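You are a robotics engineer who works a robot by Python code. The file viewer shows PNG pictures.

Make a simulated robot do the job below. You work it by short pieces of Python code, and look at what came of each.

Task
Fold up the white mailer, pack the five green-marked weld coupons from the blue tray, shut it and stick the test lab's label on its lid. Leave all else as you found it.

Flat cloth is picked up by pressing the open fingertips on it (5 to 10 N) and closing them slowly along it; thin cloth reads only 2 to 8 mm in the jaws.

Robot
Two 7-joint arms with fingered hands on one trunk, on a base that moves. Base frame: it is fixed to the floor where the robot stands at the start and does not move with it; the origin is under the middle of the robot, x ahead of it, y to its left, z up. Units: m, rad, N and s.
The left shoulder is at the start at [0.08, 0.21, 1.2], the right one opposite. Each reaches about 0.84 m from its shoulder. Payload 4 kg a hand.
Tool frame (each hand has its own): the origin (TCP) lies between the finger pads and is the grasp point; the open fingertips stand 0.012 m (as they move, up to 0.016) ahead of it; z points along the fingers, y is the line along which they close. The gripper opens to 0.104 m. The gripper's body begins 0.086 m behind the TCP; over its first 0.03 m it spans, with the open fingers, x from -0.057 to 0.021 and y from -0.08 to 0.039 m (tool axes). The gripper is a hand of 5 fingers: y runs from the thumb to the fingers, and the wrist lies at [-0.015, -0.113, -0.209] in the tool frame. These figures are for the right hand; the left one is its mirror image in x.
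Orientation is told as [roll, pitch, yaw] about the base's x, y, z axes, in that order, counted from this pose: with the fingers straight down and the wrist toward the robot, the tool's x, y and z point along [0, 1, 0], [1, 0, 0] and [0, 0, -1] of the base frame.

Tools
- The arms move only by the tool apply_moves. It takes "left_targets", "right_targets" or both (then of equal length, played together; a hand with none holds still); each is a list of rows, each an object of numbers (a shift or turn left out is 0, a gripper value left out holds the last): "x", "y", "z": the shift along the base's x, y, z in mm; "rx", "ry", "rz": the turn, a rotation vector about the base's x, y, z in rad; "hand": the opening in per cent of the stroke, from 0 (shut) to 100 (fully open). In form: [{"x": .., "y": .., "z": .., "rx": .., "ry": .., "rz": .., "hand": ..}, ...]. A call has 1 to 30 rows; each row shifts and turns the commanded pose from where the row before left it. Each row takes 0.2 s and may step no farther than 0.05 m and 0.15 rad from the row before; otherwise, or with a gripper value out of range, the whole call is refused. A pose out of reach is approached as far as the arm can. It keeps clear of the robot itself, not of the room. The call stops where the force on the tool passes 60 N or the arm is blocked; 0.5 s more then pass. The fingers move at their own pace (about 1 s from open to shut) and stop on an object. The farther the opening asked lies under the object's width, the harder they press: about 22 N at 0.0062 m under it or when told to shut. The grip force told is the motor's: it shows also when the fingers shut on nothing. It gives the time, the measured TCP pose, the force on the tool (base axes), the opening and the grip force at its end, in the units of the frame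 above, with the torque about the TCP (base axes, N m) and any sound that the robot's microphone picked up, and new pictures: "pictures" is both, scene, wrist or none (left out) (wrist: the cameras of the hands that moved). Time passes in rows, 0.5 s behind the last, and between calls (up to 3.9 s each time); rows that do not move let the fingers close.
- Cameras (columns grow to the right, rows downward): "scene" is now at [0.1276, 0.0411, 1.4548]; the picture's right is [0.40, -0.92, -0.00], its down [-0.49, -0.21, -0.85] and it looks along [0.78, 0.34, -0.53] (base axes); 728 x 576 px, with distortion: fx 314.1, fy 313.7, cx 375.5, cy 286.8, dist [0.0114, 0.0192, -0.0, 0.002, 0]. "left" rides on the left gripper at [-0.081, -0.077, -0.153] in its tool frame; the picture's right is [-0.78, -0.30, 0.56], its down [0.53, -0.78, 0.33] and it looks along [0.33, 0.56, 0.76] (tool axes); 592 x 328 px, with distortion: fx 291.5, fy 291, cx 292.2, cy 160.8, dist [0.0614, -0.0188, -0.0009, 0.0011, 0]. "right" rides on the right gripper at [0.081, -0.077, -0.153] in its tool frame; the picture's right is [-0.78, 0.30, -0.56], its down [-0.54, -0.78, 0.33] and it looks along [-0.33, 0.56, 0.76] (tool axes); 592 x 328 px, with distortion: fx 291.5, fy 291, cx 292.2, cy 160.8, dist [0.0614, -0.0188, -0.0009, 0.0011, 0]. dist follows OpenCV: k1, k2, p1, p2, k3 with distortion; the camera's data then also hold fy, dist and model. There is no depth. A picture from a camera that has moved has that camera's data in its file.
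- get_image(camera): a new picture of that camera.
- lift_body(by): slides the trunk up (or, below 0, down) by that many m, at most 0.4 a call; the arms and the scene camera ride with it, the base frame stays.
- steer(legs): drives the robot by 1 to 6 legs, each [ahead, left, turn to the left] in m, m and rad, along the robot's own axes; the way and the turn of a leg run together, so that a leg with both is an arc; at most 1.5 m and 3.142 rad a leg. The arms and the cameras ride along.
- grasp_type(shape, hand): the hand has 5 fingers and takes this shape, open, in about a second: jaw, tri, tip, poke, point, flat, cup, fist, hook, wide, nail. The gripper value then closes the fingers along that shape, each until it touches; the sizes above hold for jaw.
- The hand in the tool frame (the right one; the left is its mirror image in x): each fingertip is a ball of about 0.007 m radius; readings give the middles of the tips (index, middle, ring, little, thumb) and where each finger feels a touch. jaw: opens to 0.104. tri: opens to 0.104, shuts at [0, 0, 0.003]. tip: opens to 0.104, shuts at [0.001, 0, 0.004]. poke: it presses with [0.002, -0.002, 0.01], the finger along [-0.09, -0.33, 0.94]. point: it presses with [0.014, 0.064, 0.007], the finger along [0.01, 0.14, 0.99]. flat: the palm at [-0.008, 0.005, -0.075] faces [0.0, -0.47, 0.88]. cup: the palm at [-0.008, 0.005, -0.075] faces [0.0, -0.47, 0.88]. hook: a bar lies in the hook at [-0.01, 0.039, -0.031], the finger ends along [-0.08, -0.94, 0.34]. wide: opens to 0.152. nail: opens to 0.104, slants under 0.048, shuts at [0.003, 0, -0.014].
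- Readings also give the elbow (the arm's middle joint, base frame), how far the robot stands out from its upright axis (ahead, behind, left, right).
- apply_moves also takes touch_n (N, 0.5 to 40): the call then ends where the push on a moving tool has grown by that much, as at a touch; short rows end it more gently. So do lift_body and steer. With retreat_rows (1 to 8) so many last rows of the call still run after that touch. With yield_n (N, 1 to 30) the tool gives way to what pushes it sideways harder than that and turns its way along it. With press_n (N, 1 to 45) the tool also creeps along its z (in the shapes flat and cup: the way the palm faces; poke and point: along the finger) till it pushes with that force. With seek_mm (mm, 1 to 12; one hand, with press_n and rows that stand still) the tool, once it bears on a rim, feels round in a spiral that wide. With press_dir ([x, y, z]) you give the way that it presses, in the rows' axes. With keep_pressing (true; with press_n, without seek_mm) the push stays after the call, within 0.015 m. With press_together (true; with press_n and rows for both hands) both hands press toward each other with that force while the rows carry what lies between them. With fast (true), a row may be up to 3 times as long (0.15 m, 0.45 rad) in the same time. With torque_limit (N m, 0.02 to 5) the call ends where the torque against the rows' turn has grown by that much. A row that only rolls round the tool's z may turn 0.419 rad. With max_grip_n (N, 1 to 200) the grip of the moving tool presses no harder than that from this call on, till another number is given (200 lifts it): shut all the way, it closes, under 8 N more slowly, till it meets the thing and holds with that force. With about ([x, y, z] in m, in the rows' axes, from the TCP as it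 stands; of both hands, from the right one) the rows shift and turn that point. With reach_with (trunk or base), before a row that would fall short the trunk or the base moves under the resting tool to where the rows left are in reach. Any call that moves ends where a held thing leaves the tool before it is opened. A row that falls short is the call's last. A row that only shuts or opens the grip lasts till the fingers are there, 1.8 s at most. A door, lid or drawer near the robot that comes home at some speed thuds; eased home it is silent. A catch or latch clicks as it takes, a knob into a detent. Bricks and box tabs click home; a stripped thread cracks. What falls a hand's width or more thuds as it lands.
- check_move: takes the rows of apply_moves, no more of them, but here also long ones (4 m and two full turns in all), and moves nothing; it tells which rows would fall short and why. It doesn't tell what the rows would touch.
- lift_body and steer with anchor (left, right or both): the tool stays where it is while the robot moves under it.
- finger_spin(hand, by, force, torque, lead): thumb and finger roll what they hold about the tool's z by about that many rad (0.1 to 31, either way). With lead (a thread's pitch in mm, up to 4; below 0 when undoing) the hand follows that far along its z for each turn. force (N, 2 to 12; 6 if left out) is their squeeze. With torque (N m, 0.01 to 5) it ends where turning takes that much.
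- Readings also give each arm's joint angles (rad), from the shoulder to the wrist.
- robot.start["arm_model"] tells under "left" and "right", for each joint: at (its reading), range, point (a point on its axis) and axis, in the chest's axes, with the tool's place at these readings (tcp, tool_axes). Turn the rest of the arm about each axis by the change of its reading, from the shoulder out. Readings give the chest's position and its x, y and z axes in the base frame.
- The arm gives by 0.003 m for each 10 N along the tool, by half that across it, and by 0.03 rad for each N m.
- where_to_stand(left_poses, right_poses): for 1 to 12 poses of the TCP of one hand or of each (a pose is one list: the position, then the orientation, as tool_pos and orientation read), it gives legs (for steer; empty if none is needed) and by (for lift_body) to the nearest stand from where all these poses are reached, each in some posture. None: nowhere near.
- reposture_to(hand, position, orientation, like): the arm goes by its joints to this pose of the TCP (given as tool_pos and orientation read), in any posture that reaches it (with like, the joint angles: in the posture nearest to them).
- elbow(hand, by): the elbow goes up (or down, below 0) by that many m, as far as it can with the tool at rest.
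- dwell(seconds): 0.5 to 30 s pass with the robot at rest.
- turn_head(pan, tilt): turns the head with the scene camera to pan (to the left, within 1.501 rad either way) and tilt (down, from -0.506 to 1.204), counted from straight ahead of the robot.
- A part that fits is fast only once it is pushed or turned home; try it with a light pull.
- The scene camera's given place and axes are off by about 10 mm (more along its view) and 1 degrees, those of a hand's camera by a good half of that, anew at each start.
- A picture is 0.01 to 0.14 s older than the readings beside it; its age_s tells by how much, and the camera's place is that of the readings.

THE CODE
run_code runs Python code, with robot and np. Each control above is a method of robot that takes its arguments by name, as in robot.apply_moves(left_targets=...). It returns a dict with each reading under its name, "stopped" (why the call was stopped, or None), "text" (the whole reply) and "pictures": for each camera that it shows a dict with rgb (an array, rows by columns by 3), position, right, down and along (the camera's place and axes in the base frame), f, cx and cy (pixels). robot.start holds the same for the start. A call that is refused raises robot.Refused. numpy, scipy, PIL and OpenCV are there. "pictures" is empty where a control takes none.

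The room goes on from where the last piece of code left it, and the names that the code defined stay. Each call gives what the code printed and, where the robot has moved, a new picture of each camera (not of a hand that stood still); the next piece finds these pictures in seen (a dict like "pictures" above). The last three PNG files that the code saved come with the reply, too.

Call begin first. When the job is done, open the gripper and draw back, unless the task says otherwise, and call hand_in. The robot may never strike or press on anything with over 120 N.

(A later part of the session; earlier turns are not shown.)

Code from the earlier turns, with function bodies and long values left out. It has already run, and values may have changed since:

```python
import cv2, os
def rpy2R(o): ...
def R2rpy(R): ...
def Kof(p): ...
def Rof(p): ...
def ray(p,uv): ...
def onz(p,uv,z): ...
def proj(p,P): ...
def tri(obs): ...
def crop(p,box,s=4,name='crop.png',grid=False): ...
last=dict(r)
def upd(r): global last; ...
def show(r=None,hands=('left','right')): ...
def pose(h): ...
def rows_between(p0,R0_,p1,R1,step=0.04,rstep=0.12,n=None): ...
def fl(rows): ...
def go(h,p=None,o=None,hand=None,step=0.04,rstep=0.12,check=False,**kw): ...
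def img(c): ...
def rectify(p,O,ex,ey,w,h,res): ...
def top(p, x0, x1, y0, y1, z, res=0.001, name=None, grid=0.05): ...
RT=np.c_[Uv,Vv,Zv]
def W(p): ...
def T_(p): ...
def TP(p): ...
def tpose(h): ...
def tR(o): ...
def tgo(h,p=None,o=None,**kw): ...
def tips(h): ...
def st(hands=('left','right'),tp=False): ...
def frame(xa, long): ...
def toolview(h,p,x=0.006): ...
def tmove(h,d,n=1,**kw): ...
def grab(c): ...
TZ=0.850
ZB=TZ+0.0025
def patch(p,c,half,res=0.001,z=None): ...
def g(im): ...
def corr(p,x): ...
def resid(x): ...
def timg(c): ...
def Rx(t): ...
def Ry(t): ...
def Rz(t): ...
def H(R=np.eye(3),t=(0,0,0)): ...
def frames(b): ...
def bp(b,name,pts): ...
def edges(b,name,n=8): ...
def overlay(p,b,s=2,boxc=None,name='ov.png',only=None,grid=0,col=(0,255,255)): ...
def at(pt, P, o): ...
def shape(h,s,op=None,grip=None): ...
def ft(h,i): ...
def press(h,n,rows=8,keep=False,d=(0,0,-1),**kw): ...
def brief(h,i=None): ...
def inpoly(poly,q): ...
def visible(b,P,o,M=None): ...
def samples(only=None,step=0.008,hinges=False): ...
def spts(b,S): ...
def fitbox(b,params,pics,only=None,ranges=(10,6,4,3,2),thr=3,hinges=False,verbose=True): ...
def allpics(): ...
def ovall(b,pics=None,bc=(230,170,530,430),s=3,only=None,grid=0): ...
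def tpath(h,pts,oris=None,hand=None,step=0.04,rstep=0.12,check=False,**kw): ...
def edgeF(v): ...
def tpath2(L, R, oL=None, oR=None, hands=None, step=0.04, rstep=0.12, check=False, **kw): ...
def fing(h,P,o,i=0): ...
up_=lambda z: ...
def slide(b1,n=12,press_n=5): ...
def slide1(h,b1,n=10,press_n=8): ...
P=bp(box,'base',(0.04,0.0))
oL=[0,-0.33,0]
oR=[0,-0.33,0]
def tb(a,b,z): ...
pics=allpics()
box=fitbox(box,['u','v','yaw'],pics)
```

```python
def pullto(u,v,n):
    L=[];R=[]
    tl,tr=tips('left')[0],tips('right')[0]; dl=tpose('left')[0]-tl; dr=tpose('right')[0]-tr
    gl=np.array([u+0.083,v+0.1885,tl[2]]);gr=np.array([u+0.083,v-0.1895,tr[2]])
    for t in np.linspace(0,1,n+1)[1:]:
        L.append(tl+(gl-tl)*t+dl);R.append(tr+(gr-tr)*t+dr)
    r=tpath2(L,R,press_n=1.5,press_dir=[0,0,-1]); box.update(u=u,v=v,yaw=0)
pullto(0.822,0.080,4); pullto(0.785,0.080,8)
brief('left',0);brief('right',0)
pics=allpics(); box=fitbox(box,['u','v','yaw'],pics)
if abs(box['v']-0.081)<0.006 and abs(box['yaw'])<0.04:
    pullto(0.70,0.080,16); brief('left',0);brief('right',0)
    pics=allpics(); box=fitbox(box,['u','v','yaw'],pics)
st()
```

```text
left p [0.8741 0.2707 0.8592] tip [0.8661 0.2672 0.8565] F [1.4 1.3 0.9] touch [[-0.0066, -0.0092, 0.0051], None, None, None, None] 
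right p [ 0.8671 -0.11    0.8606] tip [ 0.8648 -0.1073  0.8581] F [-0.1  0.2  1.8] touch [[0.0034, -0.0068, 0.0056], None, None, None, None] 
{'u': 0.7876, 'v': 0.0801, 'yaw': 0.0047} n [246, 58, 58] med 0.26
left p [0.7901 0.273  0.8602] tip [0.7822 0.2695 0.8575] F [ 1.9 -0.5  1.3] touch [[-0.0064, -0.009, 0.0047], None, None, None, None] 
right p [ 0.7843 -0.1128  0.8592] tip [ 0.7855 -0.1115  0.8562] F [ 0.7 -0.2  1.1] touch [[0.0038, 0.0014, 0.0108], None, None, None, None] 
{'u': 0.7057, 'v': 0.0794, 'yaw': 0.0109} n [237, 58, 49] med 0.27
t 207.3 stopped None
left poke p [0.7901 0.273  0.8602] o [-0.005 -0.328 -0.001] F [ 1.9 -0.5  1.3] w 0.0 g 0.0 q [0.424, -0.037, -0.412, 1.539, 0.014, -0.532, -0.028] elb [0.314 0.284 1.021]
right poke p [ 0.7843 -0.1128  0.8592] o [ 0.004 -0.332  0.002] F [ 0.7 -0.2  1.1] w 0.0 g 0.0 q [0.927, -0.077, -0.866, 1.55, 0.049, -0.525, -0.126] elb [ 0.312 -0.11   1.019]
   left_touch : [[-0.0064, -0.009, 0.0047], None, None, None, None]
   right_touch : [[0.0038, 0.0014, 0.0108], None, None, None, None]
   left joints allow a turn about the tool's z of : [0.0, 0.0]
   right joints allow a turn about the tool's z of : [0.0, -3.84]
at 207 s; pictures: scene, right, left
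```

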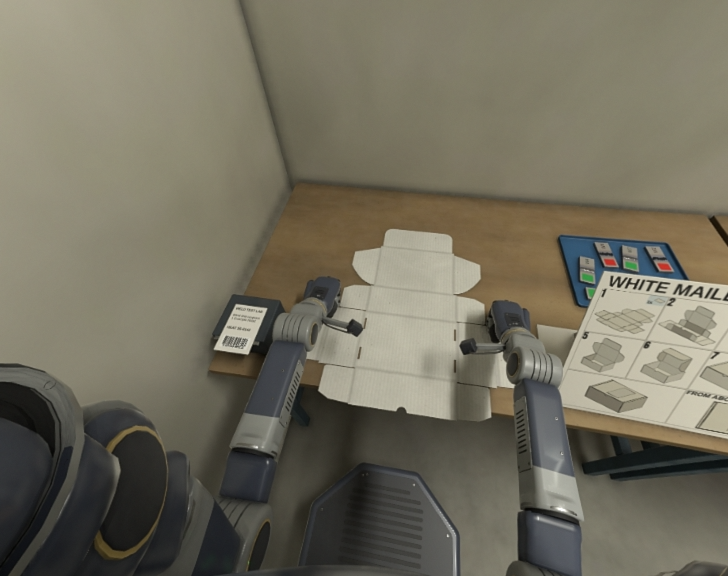

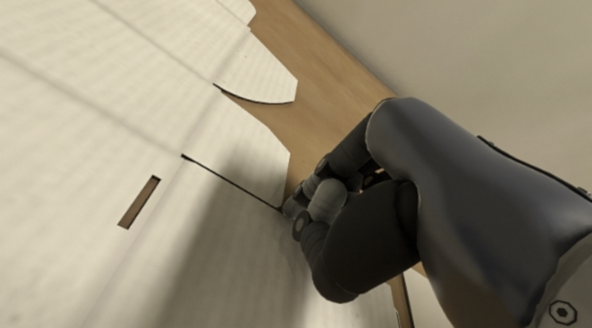

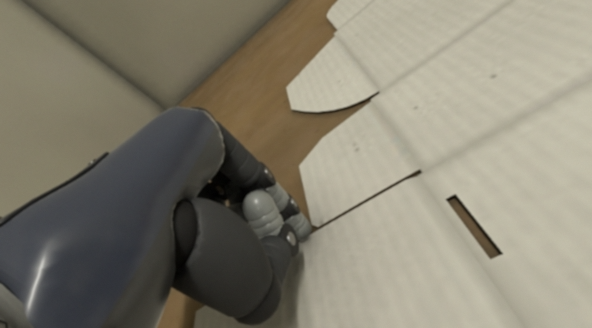

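```python
r=tpath2([tpose('left')[0]+[0.004,0.004,0.03],[0.76,0.24,0.98]],[tpose('right')[0]+[0.004,-0.004,0.03],[0.74,-0.06,0.98]],[oL,[0,-0.2,-0.3]],[oR,[0,-0.3,0.2]])
r=upd(robot.steer(legs=[[-0.13,-0.04,0]])); print(T_([*r['robot x, y, heading'][:2],0]),r['robot x, y, heading'])
r=upd(robot.turn_head(pan=0.05,tilt=0.95))
shape('left','poke',100); print(last['left_fingertips'])
shape('right','nail',40)
oR=[0,-0.6,0.15]
r=tgo('right',fing('right',[0.52,0.005,0.94],oR,4),oR)
pics=allpics(); box=fitbox(box,['u','v','yaw'],pics)
oL=[0,-0.15,-0.5]
r=tgo('left',fing('left',tb(0.01,0.075,0.06),oL),oL); r=tgo('left',fing('left',tb(0.01,0.075,0.014),oL),oL,step=0.02)
r=press('left',14,10,keep=True); brief('left',0)
pr=timg('right'); top(pr,0.5,0.75,-0.1,0.25,TZ,0.0005,'a.png',grid=0.02); st()
```

```text
[0.1326 0.0405 0.    ] [0.1372, 0.0198, -0.161]
[[-0.0025, 0.0003, 0.0033], [0.009, -0.0041, -0.0471], [0.0249, -0.0061, -0.0547], [0.0368, -0.0091, -0.0622], [-0.006, -0.0027, -0.041]]
{'u': 0.7042, 'v': 0.0789, 'yaw': 0.0151} n [223, 108, 186] med 0.47
err left [ 0.0011 -0.004  -0.0008]
left p [0.7125 0.1579 0.8623] tip [0.7119 0.1567 0.8585] F [-2.7 -1.9 13.5] touch [[-0.0054, 0.0023, 0.0099], None, None, None, None] 
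t 222.6 stopped None
left poke p [0.7125 0.1579 0.8623] o [ 0.004 -0.165 -0.506] F [-2.7 -1.9 13.5] w 0.0 g 0.1 q [0.297, 0.351, -0.447, 1.248, 0.515, -0.826, -0.52] elb [0.293 0.281 1.031]
right nail p [0.5511 0.0083 0.9464] o [-0.002 -0.602  0.15 ] F [-0.8  0.2 -0.3] w 0.0425 g 0.1 q [0.524, -0.6, -0.761, 1.869, -0.667, -0.182, 0.272] elb [ 0.048 -0.09   1.084]
   left_mean force : [-0.69, -0.81, 12.2]
   left_still pressing with : 14
   left_touch : [[-0.0054, 0.0023, 0.0099], None, None, None, None]
   right_mean force : [0.13, -0.02, -0.1]
   left joints allow a turn about the tool's z of : [1.571, -2.618]
at 223 s; pictures: scene, right, left, a.png
```

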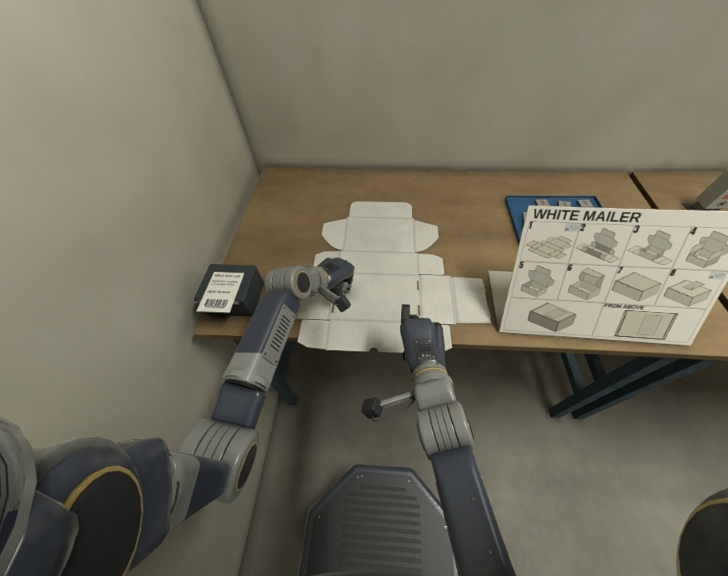

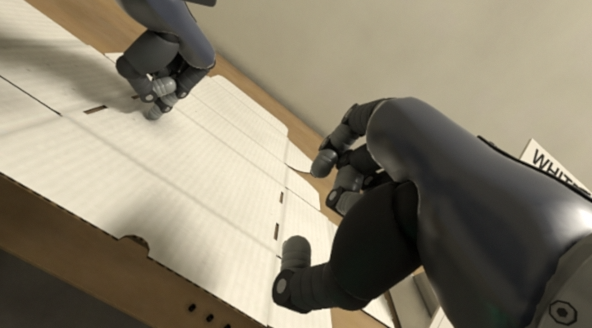

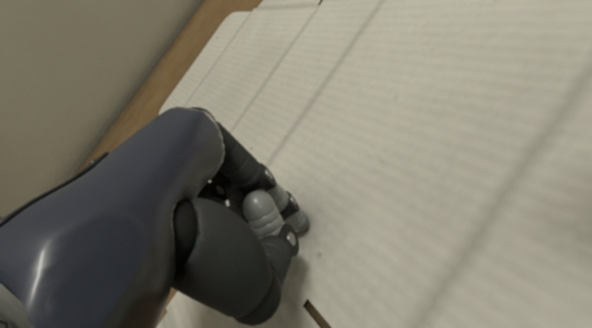

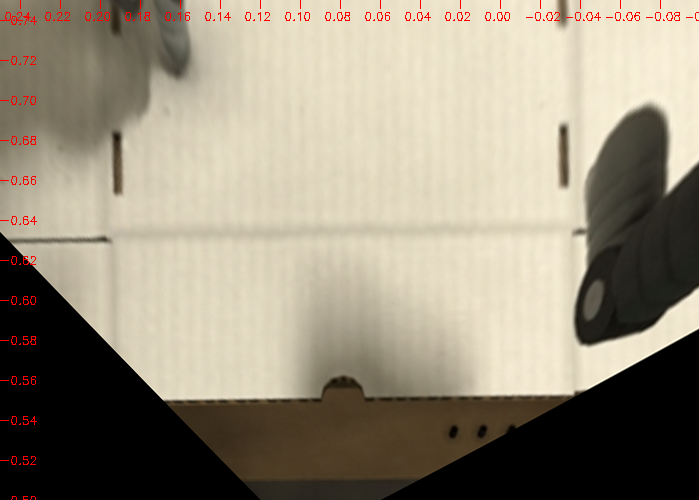

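```python
def wp(name,key,ang,pt):
    b=dict(box); b[key]=ang; return bp(b,name,pt)
oR=[0,-0.6,0.15]
pt=(-0.068,-0.072,-0.009)
P0=wp('F','F',-4,pt); print(P0)
r=tpath('right',[fing('right',[0.525,P0[1],0.87],oR,4),fing('right',[0.53,P0[1],P0[2]],oR,4)],[oR]*2,step=0.025); brief('right',4)
r=tpath('right',[fing('right',P0,oR,4)],[oR],step=0.008,touch_n=3); brief('right',4)
for a0,a1 in ((-4,20),(20,45)):
    A_=np.linspace(a0,a1,7)[1:]
    r=tpath('right',[fing('right',wp('F','F',a,pt),oR,4) for a in A_],[oR]*6); 
    r=upd(robot.dwell(seconds=1)); brief('right',4); print(T_(r['right_mean force']))
pics=allpics(); box['F']=45; box=fitbox(box,['u','v','yaw','F'],pics)
ovall(box,pics,(220,180,520,420))
```

```text
[0.5631 0.0048 0.8383]
right p [0.563  0.0089 0.8385] tip [0.5311 0.006  0.8341] F [0.9 0.8 0.6] touch None 
right p [0.5955 0.0052 0.8441] tip [0.5635 0.0023 0.8397] F [ 0.8 -0.7 -0.3] touch None 
right p [0.5967 0.0081 0.8696] tip [0.5652 0.0057 0.8657] F [-1.9  0.8 -4.4] touch [None, None, None, None, [0.0006, -0.0241, -0.0192]] 
[-2.0026  0.1263 -3.66  ]
right p [0.6079 0.007  0.8984] tip [0.5759 0.0057 0.896 ] F [-1.6 -1.  -3.7] touch [None, None, None, None, [0.0029, -0.0232, -0.0178]] 
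[-2.1374 -1.6247 -4.02  ]
{'u': 0.7124, 'v': 0.0701, 'yaw': 0.0618, 'F': 43.1} n [210, 16, 81] med 0.49
at 233 s; pictures: scene, right, ov.png
```

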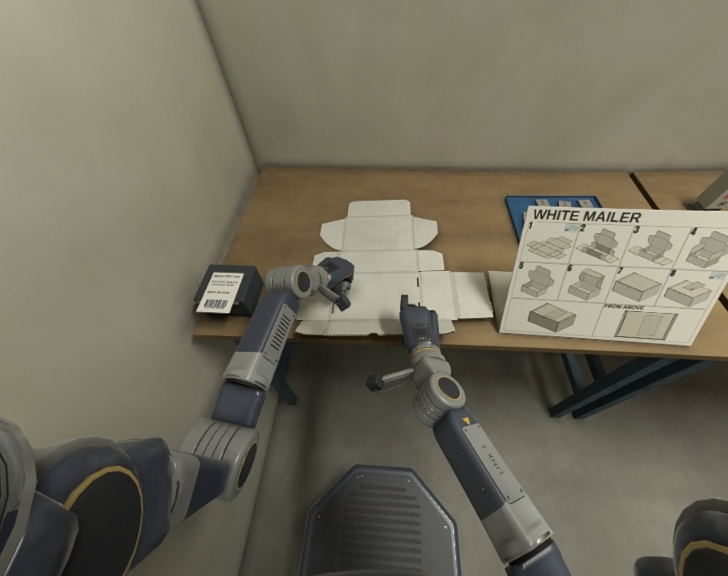

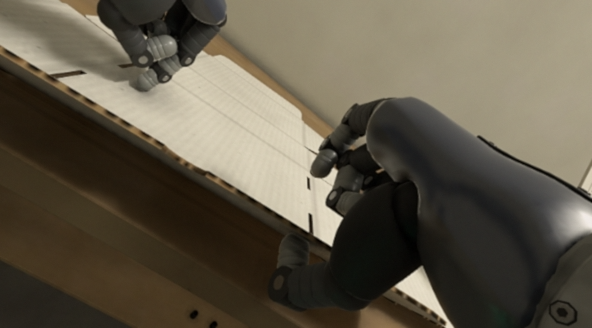

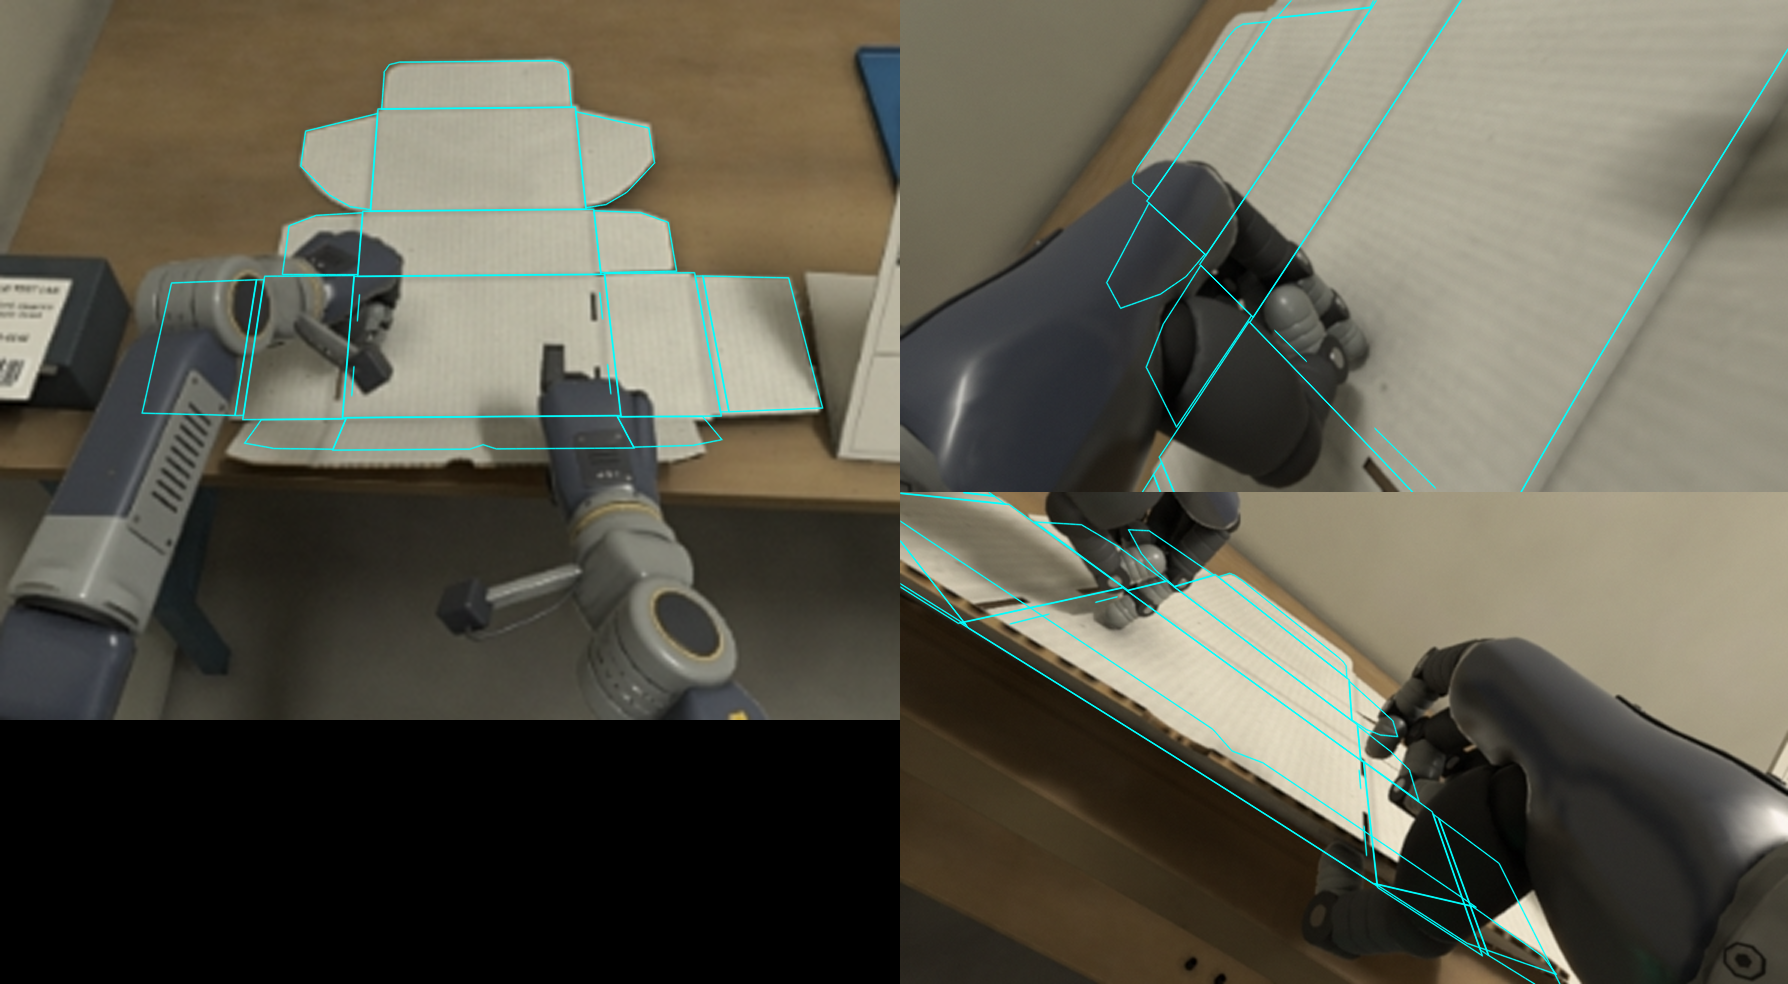

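```python
st(tp=False)
b=dict(box); b.update(u=0.708,v=0.079,yaw=0.05,z=TZ+0.012,roll=-0.08,pitch=0.08,F=20,B=4,oL=4,oR=0)
b=fitbox(b,['u','v','yaw','z','roll','pitch','F','B','oL','oR','lid'],pics,ranges=(12,10,8,6,4,3,2),hinges=False)
ovall(b,pics,(220,180,520,420))
```

```text
t 233.1 stopped None
left poke p [0.7156 0.1578 0.864 ] o [ 0.006 -0.163 -0.504] F [ 3.2 -1.6 14.5] w 0.0 g 0.0 q [0.293, 0.354, -0.447, 1.246, 0.51, -0.826, -0.515] elb [0.297 0.283 1.033]
right nail p [0.6079 0.007  0.8984] o [-0.001 -0.6    0.153] F [-1.6 -1.  -3.7] w 0.0432 g 0.0 q [0.042, -0.209, -0.522, 1.609, -1.119, -0.368, 1.089] elb [ 0.133 -0.173  1.031]
   left_mean force : [2.97, -1.93, 14.06]
   left_still pressing with : 14
   left_touch : [[-0.0067, -0.0072, 0.0068], None, None, None, None]
   right_mean force : [-2.36, -1.28, -4.02]
   right_touch : [None, None, None, None, [0.0029, -0.0232, -0.0178]]
{'u': 0.7025, 'v': 0.0804, 'yaw': 0.0256, 'z': 0.8658, 'roll': -0.0566, 'pitch': 0.041, 'F': 29.7, 'B': 1.9, 'oL': 0.9, 'oR': -0.4, 'lid': -0.3} n [217, 30, 112] med 0.26
at 233 s; pictures: ov.png
```

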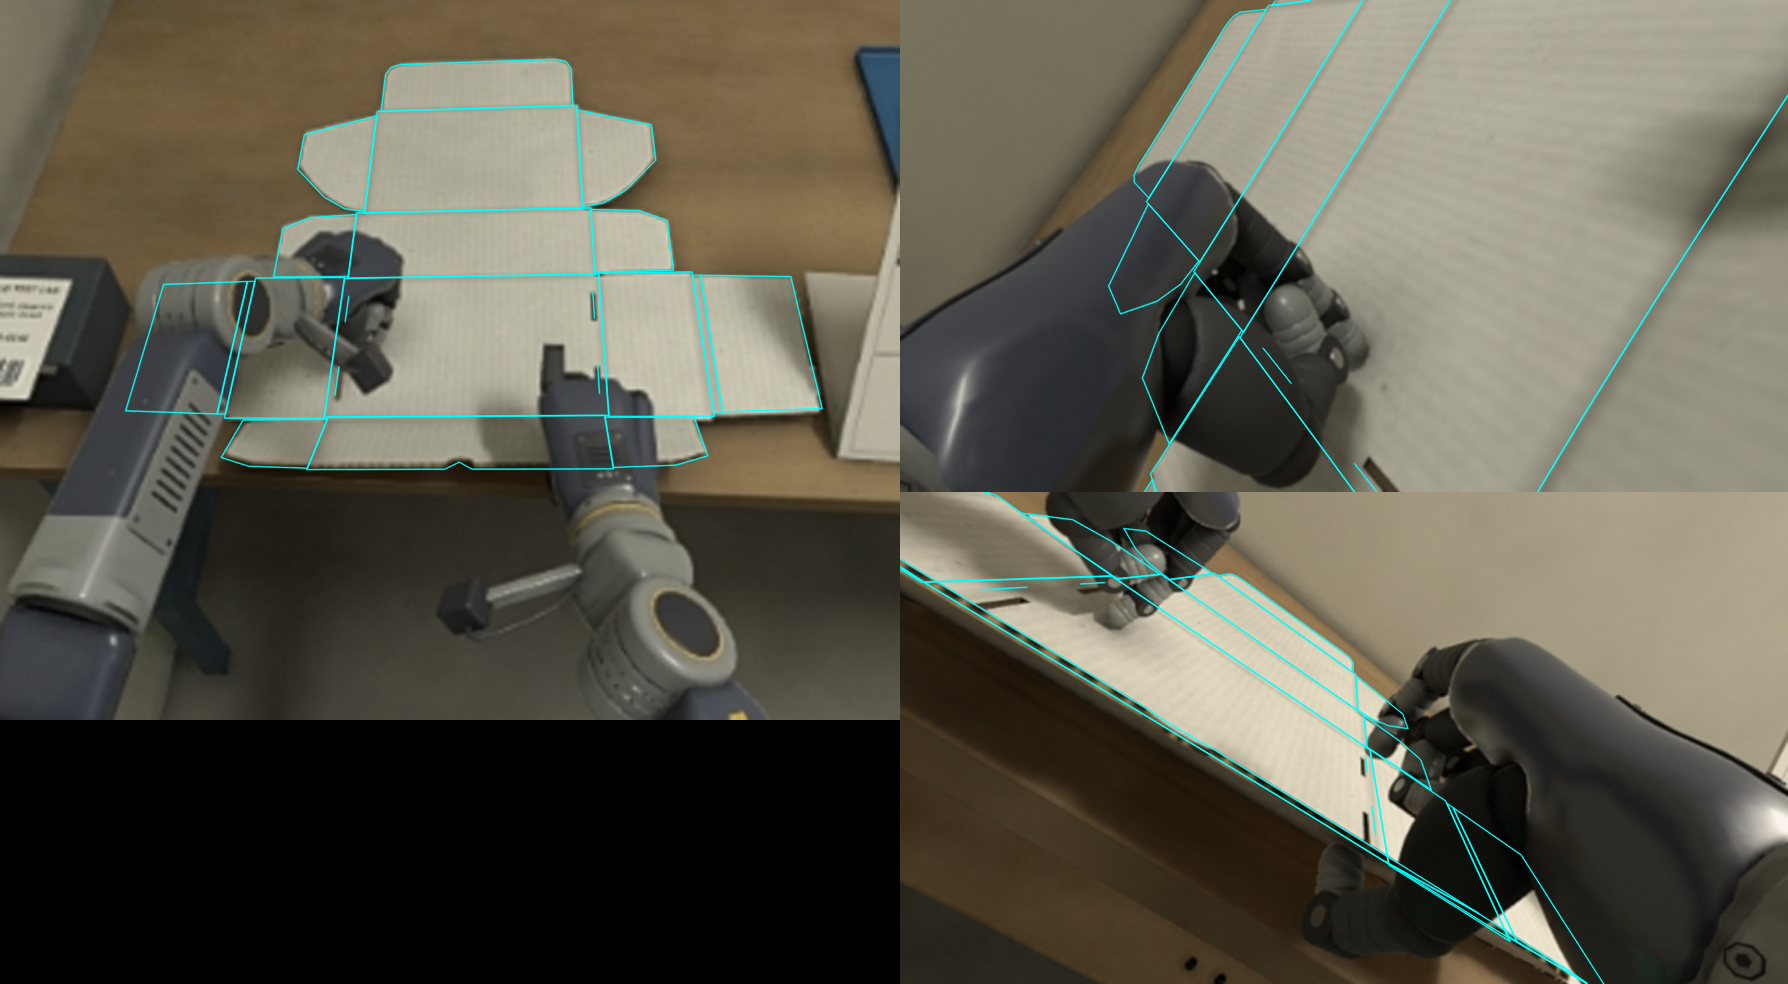

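```python
r=tpath('right',[fing('right',P,oR,4) for P in ([0.568,0.005,0.880],[0.56,0.005,0.866],[0.53,0.005,0.86],[0.51,0.0,0.92])],[oR]*4,step=0.01)
r=tmove('left',[0,0,0.08],4)
shape('left','jaw',100)
pics=allpics(); box.update(u=0.705,v=0.079,yaw=0.03,F=20)
box=fitbox(box,['u','v','yaw','F'],pics,ranges=(12,10,8,6,4,3,2))
ovall(box,pics,(220,180,520,420))
```

```text
{'u': 0.7038, 'v': 0.0804, 'yaw': 0.0117, 'F': 17.3} n [237, 63, 168] med 0.25
at 240 s; pictures: scene, right, left, ov.png
```

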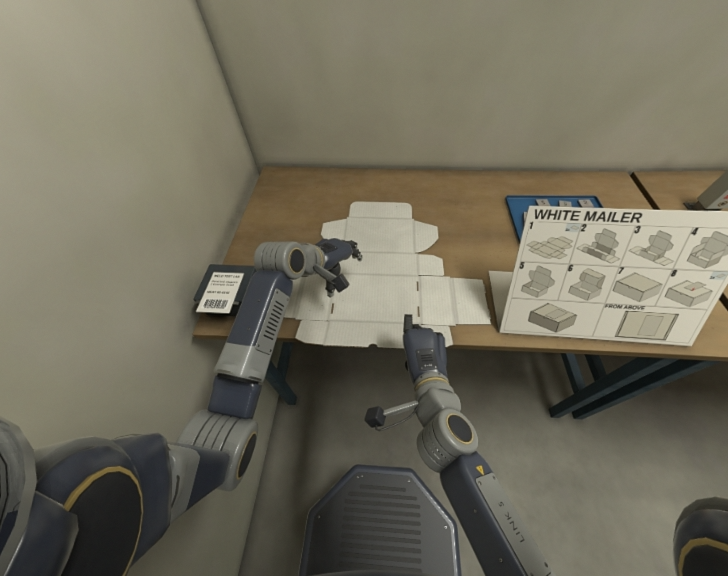

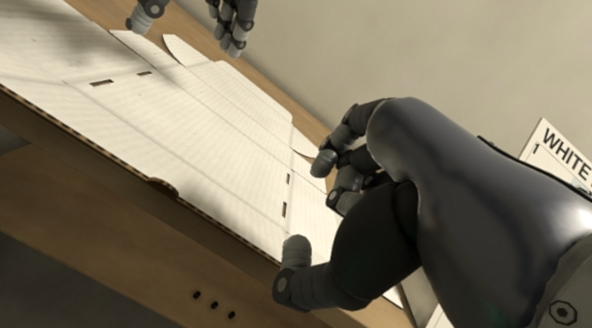

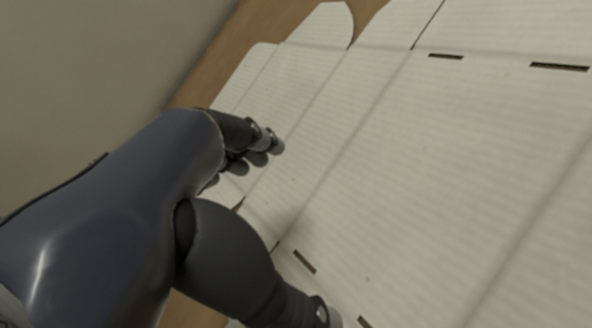

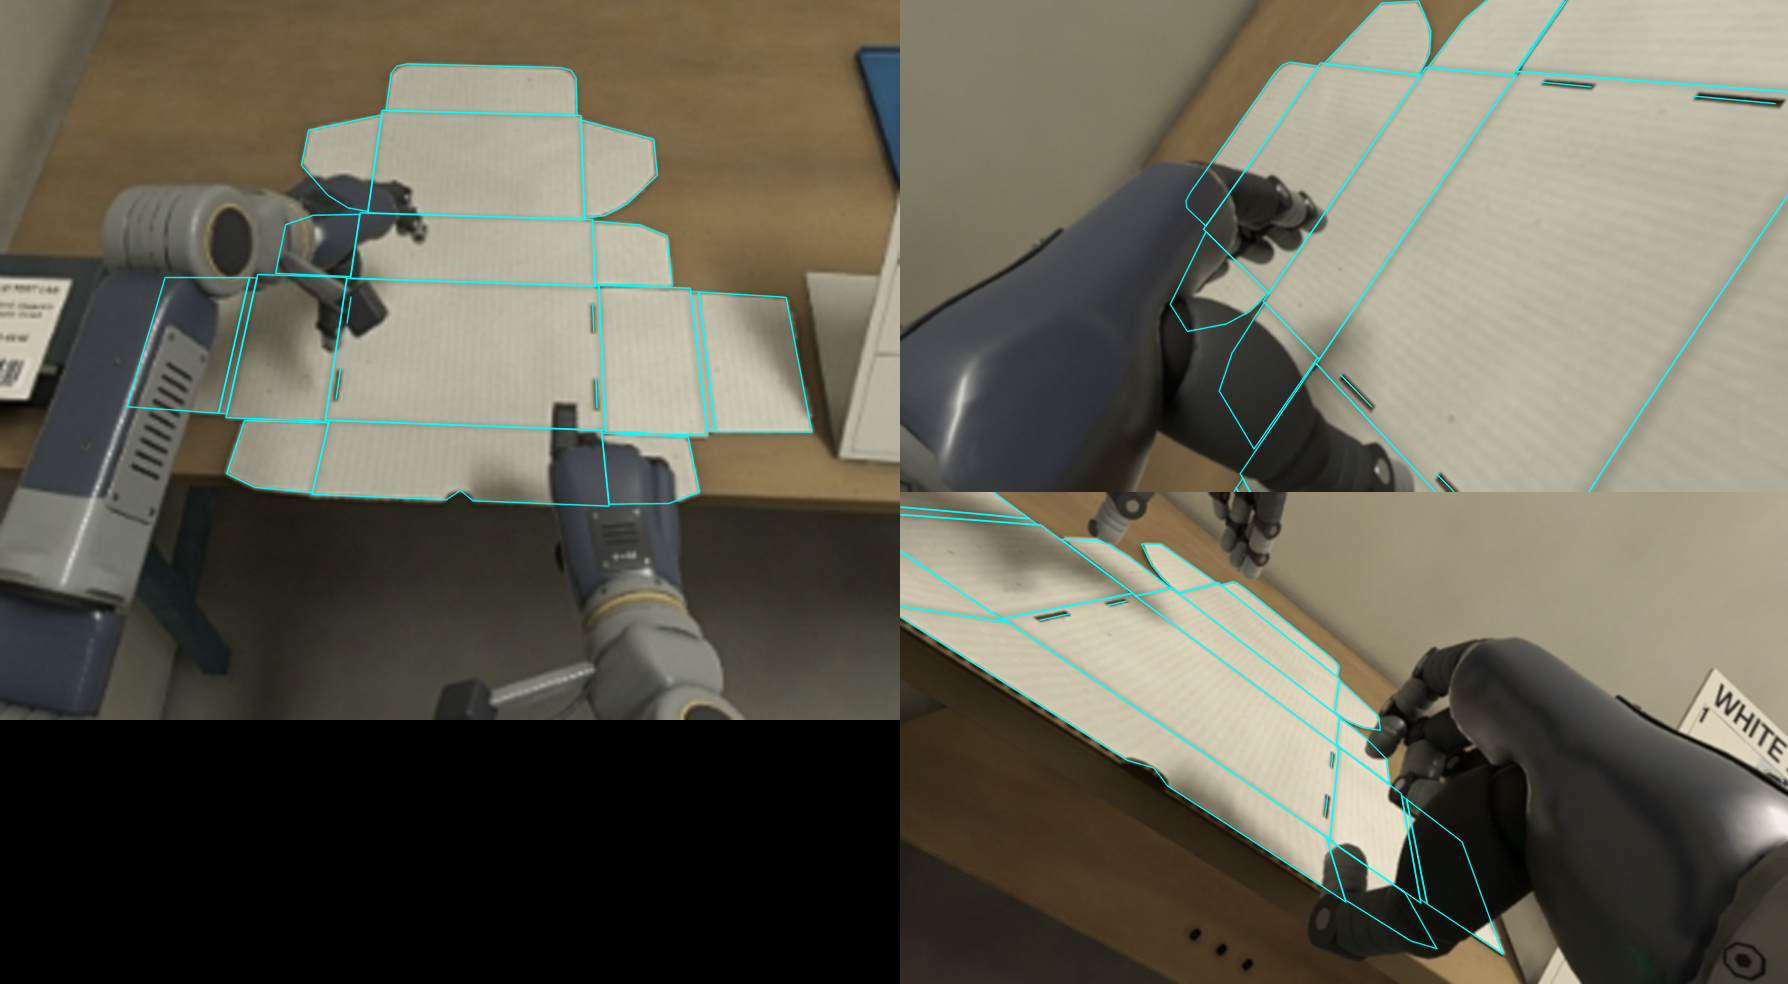

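```python
oL=[0,0,-1.45]
print(tgo('left',tb(0.03,0.04,0.08),oL,check=True)[:200])
r=tgo('left',tb(0.03,0.04,0.08),oL); r=tgo('left',tb(0.03,0.04,0.017),oL,step=0.02)
r=press('left',25,10,keep=True); st(('left',),True)
oR=[0,-0.6,0.1]
pt=(-0.068,-0.072,-0.009)
P0=wp('F','F',12,pt)
r=tpath('right',[fing('right',[0.53,P0[1],0.87],oR,4),fing('right',[0.54,P0[1],P0[2]],oR,4),fing('right',P0,oR,4)],[oR]*3,step=0.015); brief('right',4)
for a0,a1 in ((12,35),(35,60),(60,90)):
    A_=np.linspace(a0,a1,7)[1:]
    r=tpath('right',[fing('right',wp('F','F',a,pt),oR,4) for a in A_],[oR]*6); 
    r=upd(robot.dwell(seconds=1)); brief('right',4); print(T_(r['right_mean force']))
pics=allpics(); box['F']=87; box=fitbox(box,['u','v','yaw','F'],pics)
ovall(box,pics,(220,180,520,420))
```

```text
every row is in reach
left fingertips at the last pose, as now bent (base frame): [[0.735, -0.049, 0.929], [0.752, -0.05, 0.927], [0.768, -0.052, 0.931], [0.783, -0.046, 0.949], [0.745, 0.068, 0.93]]
t 248.1 stopped None
left jaw p [0.7341 0.1225 0.8624] o [ 0.013 -0.03  -1.461] F [-5.6  8.3 23.8] w 0.0931 g 0.1 q [0.089, 0.925, -0.44, 0.426, 1.059, -1.236, -1.574] elb [0.44  0.278 1.127]
[[0.7353 0.0638 0.8623]
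 [0.7505 0.0646 0.8602]
 [0.7683 0.0659 0.8651]
 [0.783  0.0718 0.8825]
 [0.7281 0.1815 0.8599]]
   left_mean force : [-2.72, 4.44, 19.52]
   left_still pressing with : 25
   left_touch : [None, [0.0084, 0.0623, 0.0105], None, None, [-0.0019, -0.0635, 0.0082]]
   right_mean force : [0.13, -0.07, 0.03]
   left joints allow a turn about the tool's z of : [0.175, -2.793]
right p [0.5951 0.0107 0.8593] tip [0.5637 0.0082 0.8555] F [-0.7  0.2  0.4] touch None 
right p [0.6015 0.0051 0.8874] tip [0.5693 0.0036 0.8832] F [-1.4 -0.6 -4. ] touch [None, None, None, None, [0.0024, -0.0225, -0.0175]] 
[-1.2344 -0.7873 -3.66  ]
right p [0.6186 0.0098 0.911 ] tip [0.586  0.0091 0.907 ] F [-0.8 -0.6 -2.7] touch [None, None, None, None, [0.003, -0.0232, -0.0148]] 
[-2.4151 -0.8075 -2.98  ]
right p [0.6515 0.0106 0.925 ] tip [0.6188 0.0103 0.9213] F [-3.1 -0.8 -1.3] touch [None, None, None, None, [0.0005, -0.0226, -0.0071]] 
[-3.0364 -0.3873 -1.53  ]
{'u': 0.705, 'v': 0.0783, 'yaw': 0.0263, 'F': 91.7} n [250, 49, 108] med 0.43
at 259 s; pictures: scene, right, left, ov.png
```

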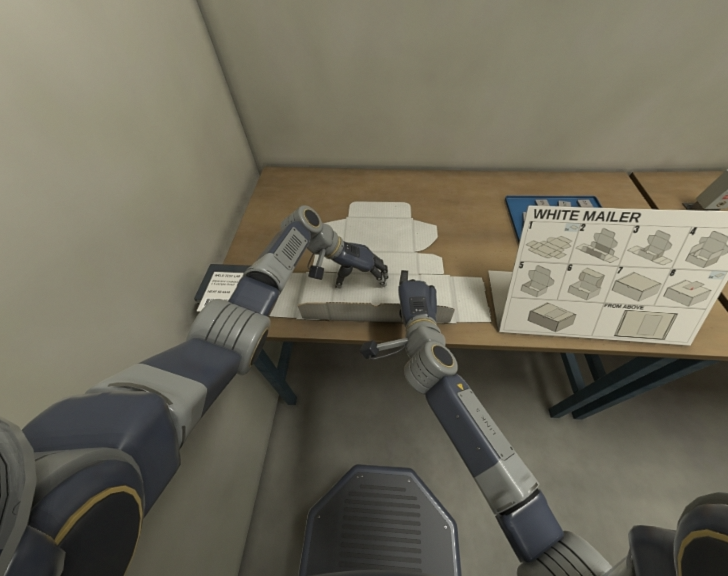

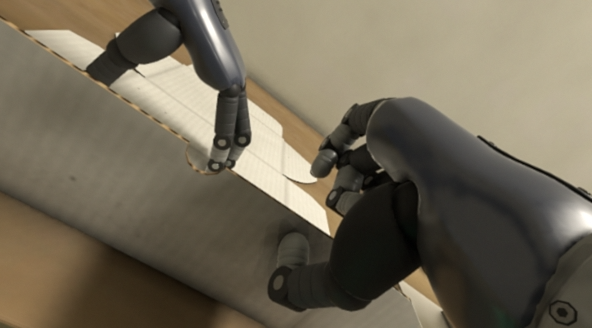

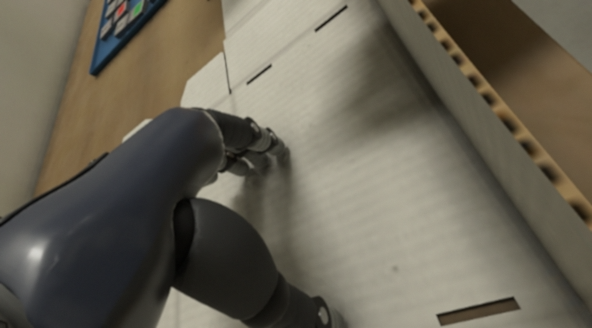

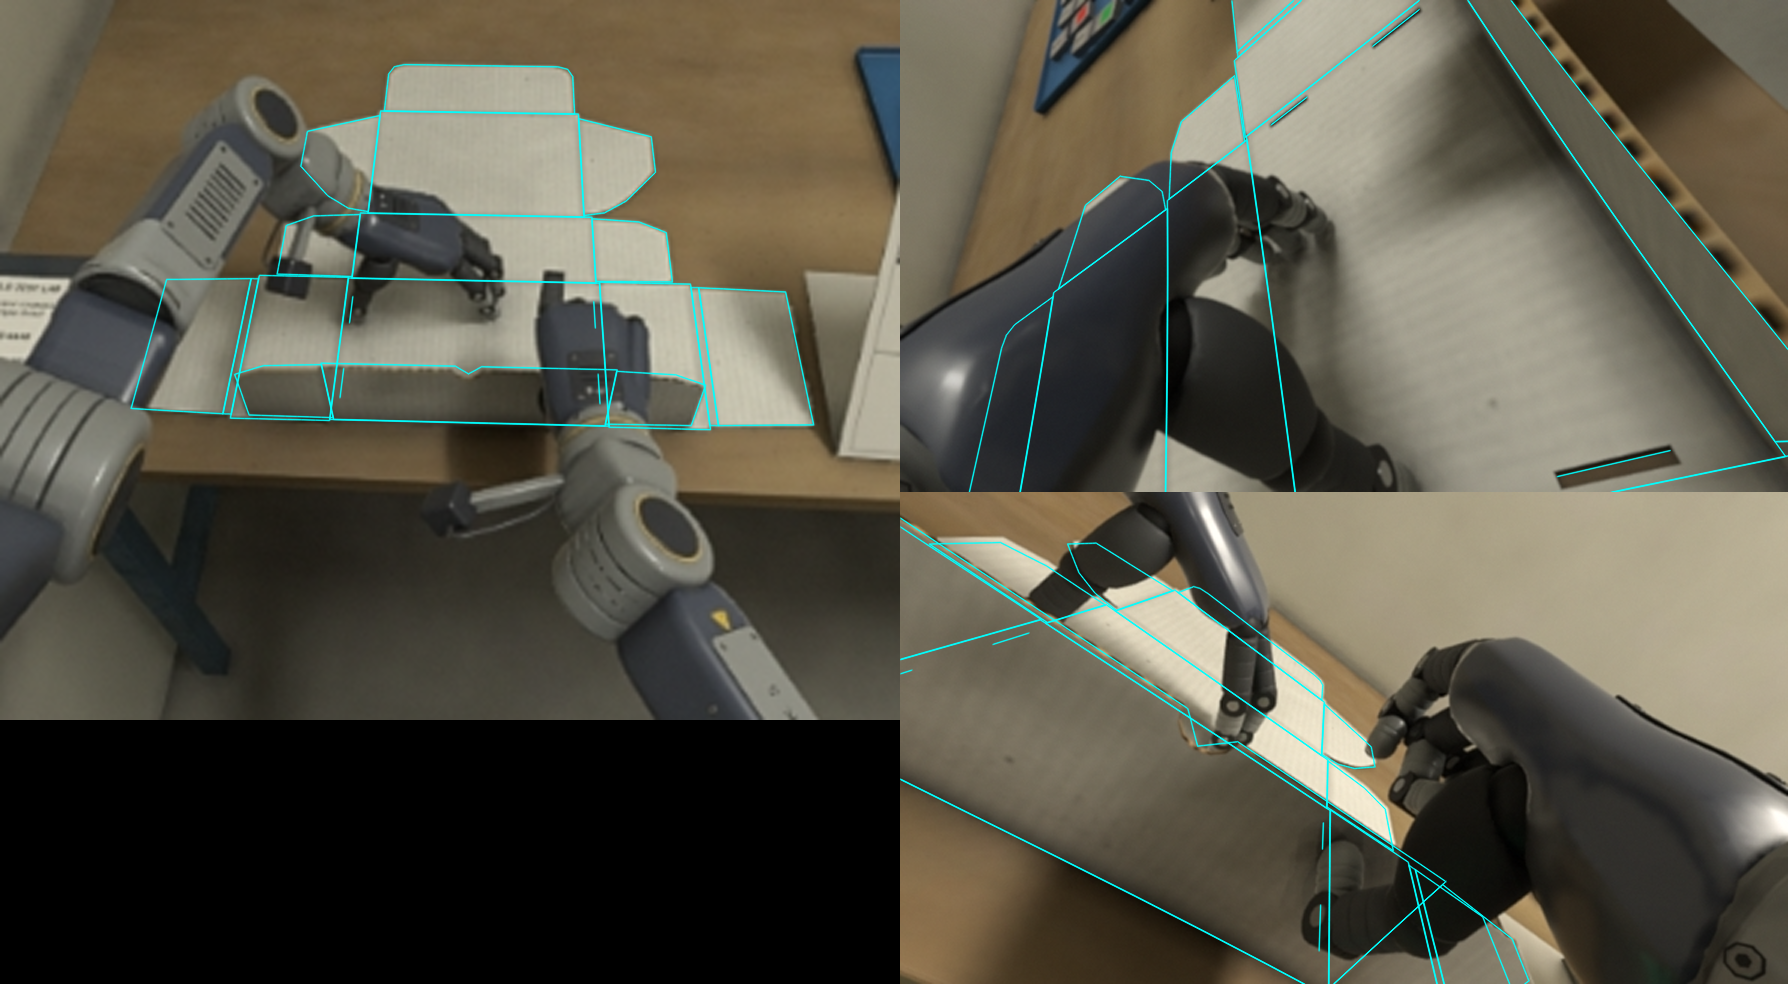

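```python
r=tpath('right',[fing('right',wp('F','F',a,pt),oR,4) for a in (85,80,75,70,65,60,55)],[oR]*7); brief('right',4)
for k in range(2):
    pics=allpics(); box['F']=72; box=fitbox(box,['u','v','yaw','F'],pics,ranges=(14,10,6,4,3,2))
    r=upd(robot.dwell(seconds=10))
ovall(box,pics,(220,180,520,420))
```

```text
right p [0.619  0.001  0.9057] tip [ 0.5872 -0.0008  0.9021] F [-0.1 -0.3  0.2] touch None 
{'u': 0.7055, 'v': 0.0786, 'yaw': 0.0251, 'F': 63.8} n [228, 38, 134] med 0.26
{'u': 0.7052, 'v': 0.0785, 'yaw': 0.0252, 'F': 63.8} n [228, 38, 134] med 0.3
at 286 s; pictures: scene, right, ov.png
```

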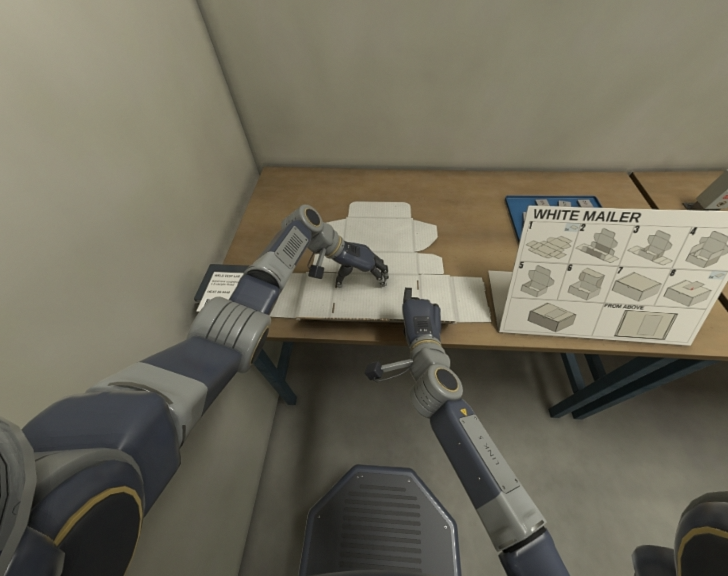

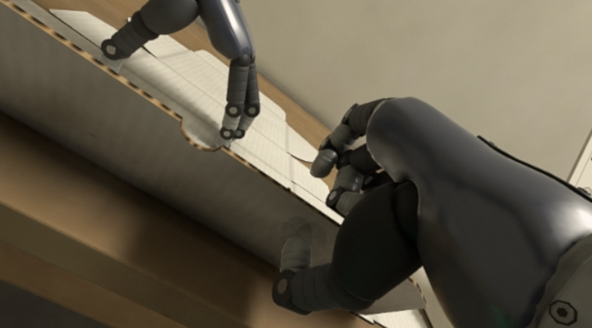

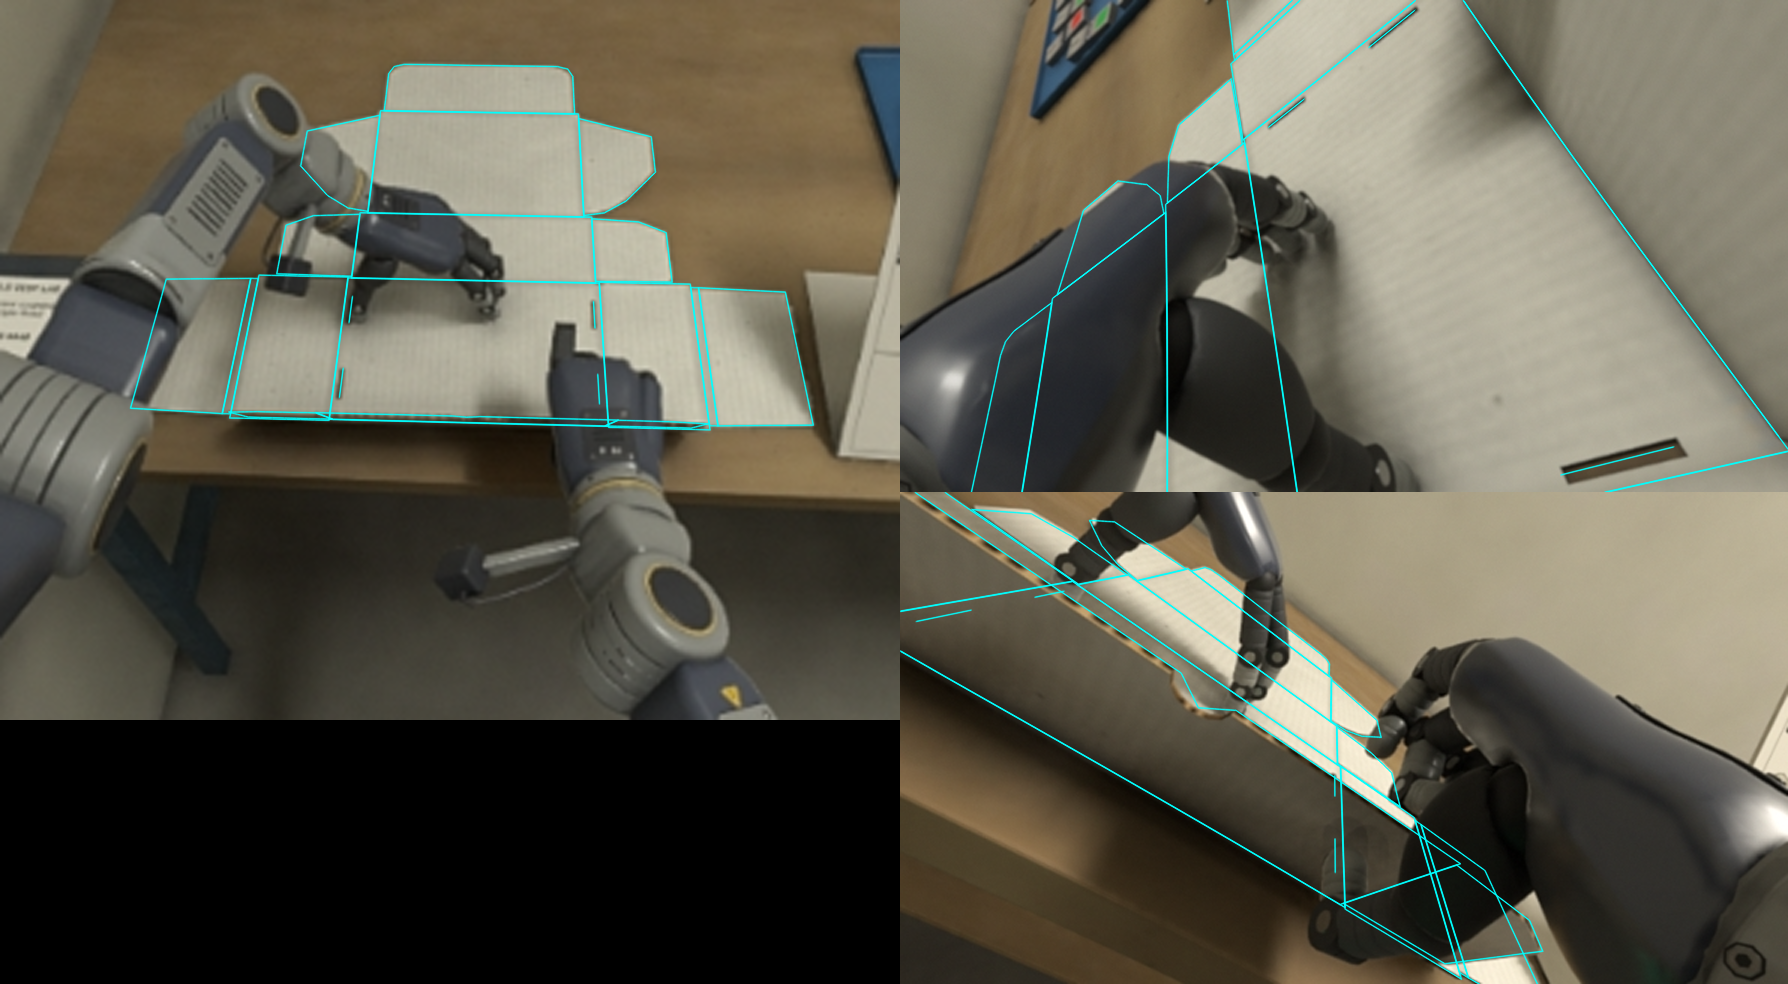

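```python
def arc(h,name,key,a0,a1,pt,o,i,da=5,**kw):
    n=max(1,int(np.ceil(abs(a1-a0)/da))); A_=np.linspace(a0,a1,n+1)[1:]
    O=[o(a) if callable(o) else o for a in A_]
    return tpath(h,[fing(h,wp(name,key,a,pt),oo,i) for a,oo in zip(A_,O)],[tR(x) for x in O]+([] if n!=3 else []),**kw)
def tpath(h,pts,oris=None,hand=None,step=0.04,rstep=0.12,check=False,**kw):
    p0,Ra=tpose(h); rows=[]
    for i,p in enumerate(pts):
        R=Ra if oris is None else tR(oris[i])
        rows+=rows_between(W(p0),RT@Ra,W(p),RT@R,step,rstep); p0=np.array(p,float);Ra=R
    if hand is not None: rows[0]['hand']=hand
    rows=fl(rows)
    if check: return robot.check_move(**{h+'_targets':rows[:30]})['text']
    while rows:
        r=upd(robot.apply_moves(**{h+'_targets':rows[:30]},**kw)); rows=rows[30:]
        if r['stopped']: print('STOPPED',r['stopped']); break
    return r
pt=(-0.068,-0.072,-0.0105)
r=arc('right','F','F',55,100,pt,oR,4); brief('right',4)
r=arc('right','F','F',100,117,pt,oR,4,da=3); r=upd(robot.dwell(seconds=1)); brief('right',4); print(T_(r['right_mean force']))
pics=allpics(); box['F']=115; box=fitbox(box,['u','v','yaw','F'],pics)
ovall(box,pics,(220,180,520,420)); os.rename('ov.png','ov1.png')
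r=arc('right','F','F',117,75,pt,oR,4)
pics=allpics(); box['F']=87; box=fitbox(box,['u','v','yaw','F'],pics)
```

```text
right p [0.6665 0.0065 0.925 ] tip [0.6351 0.0044 0.9218] F [-2.8  0.9 -0.7] touch [None, None, None, None, [-0.0016, -0.0219, -0.0075]] 
right p [0.685  0.0066 0.9219] tip [0.653 0.007 0.918] F [-2.1 -0.8  0.3] touch [None, None, None, None, [0.0003, -0.0237, -0.0071]] 
[-2.7777 -1.1467  0.61  ]
{'u': 0.7048, 'v': 0.0784, 'yaw': 0.0271, 'F': 116.2} n [248, 49, 98] med 0.26
{'u': 0.7048, 'v': 0.0785, 'yaw': 0.0253, 'F': 87.9} n [251, 42, 113] med 0.27
at 297 s; pictures: scene, right, ov1.png
```

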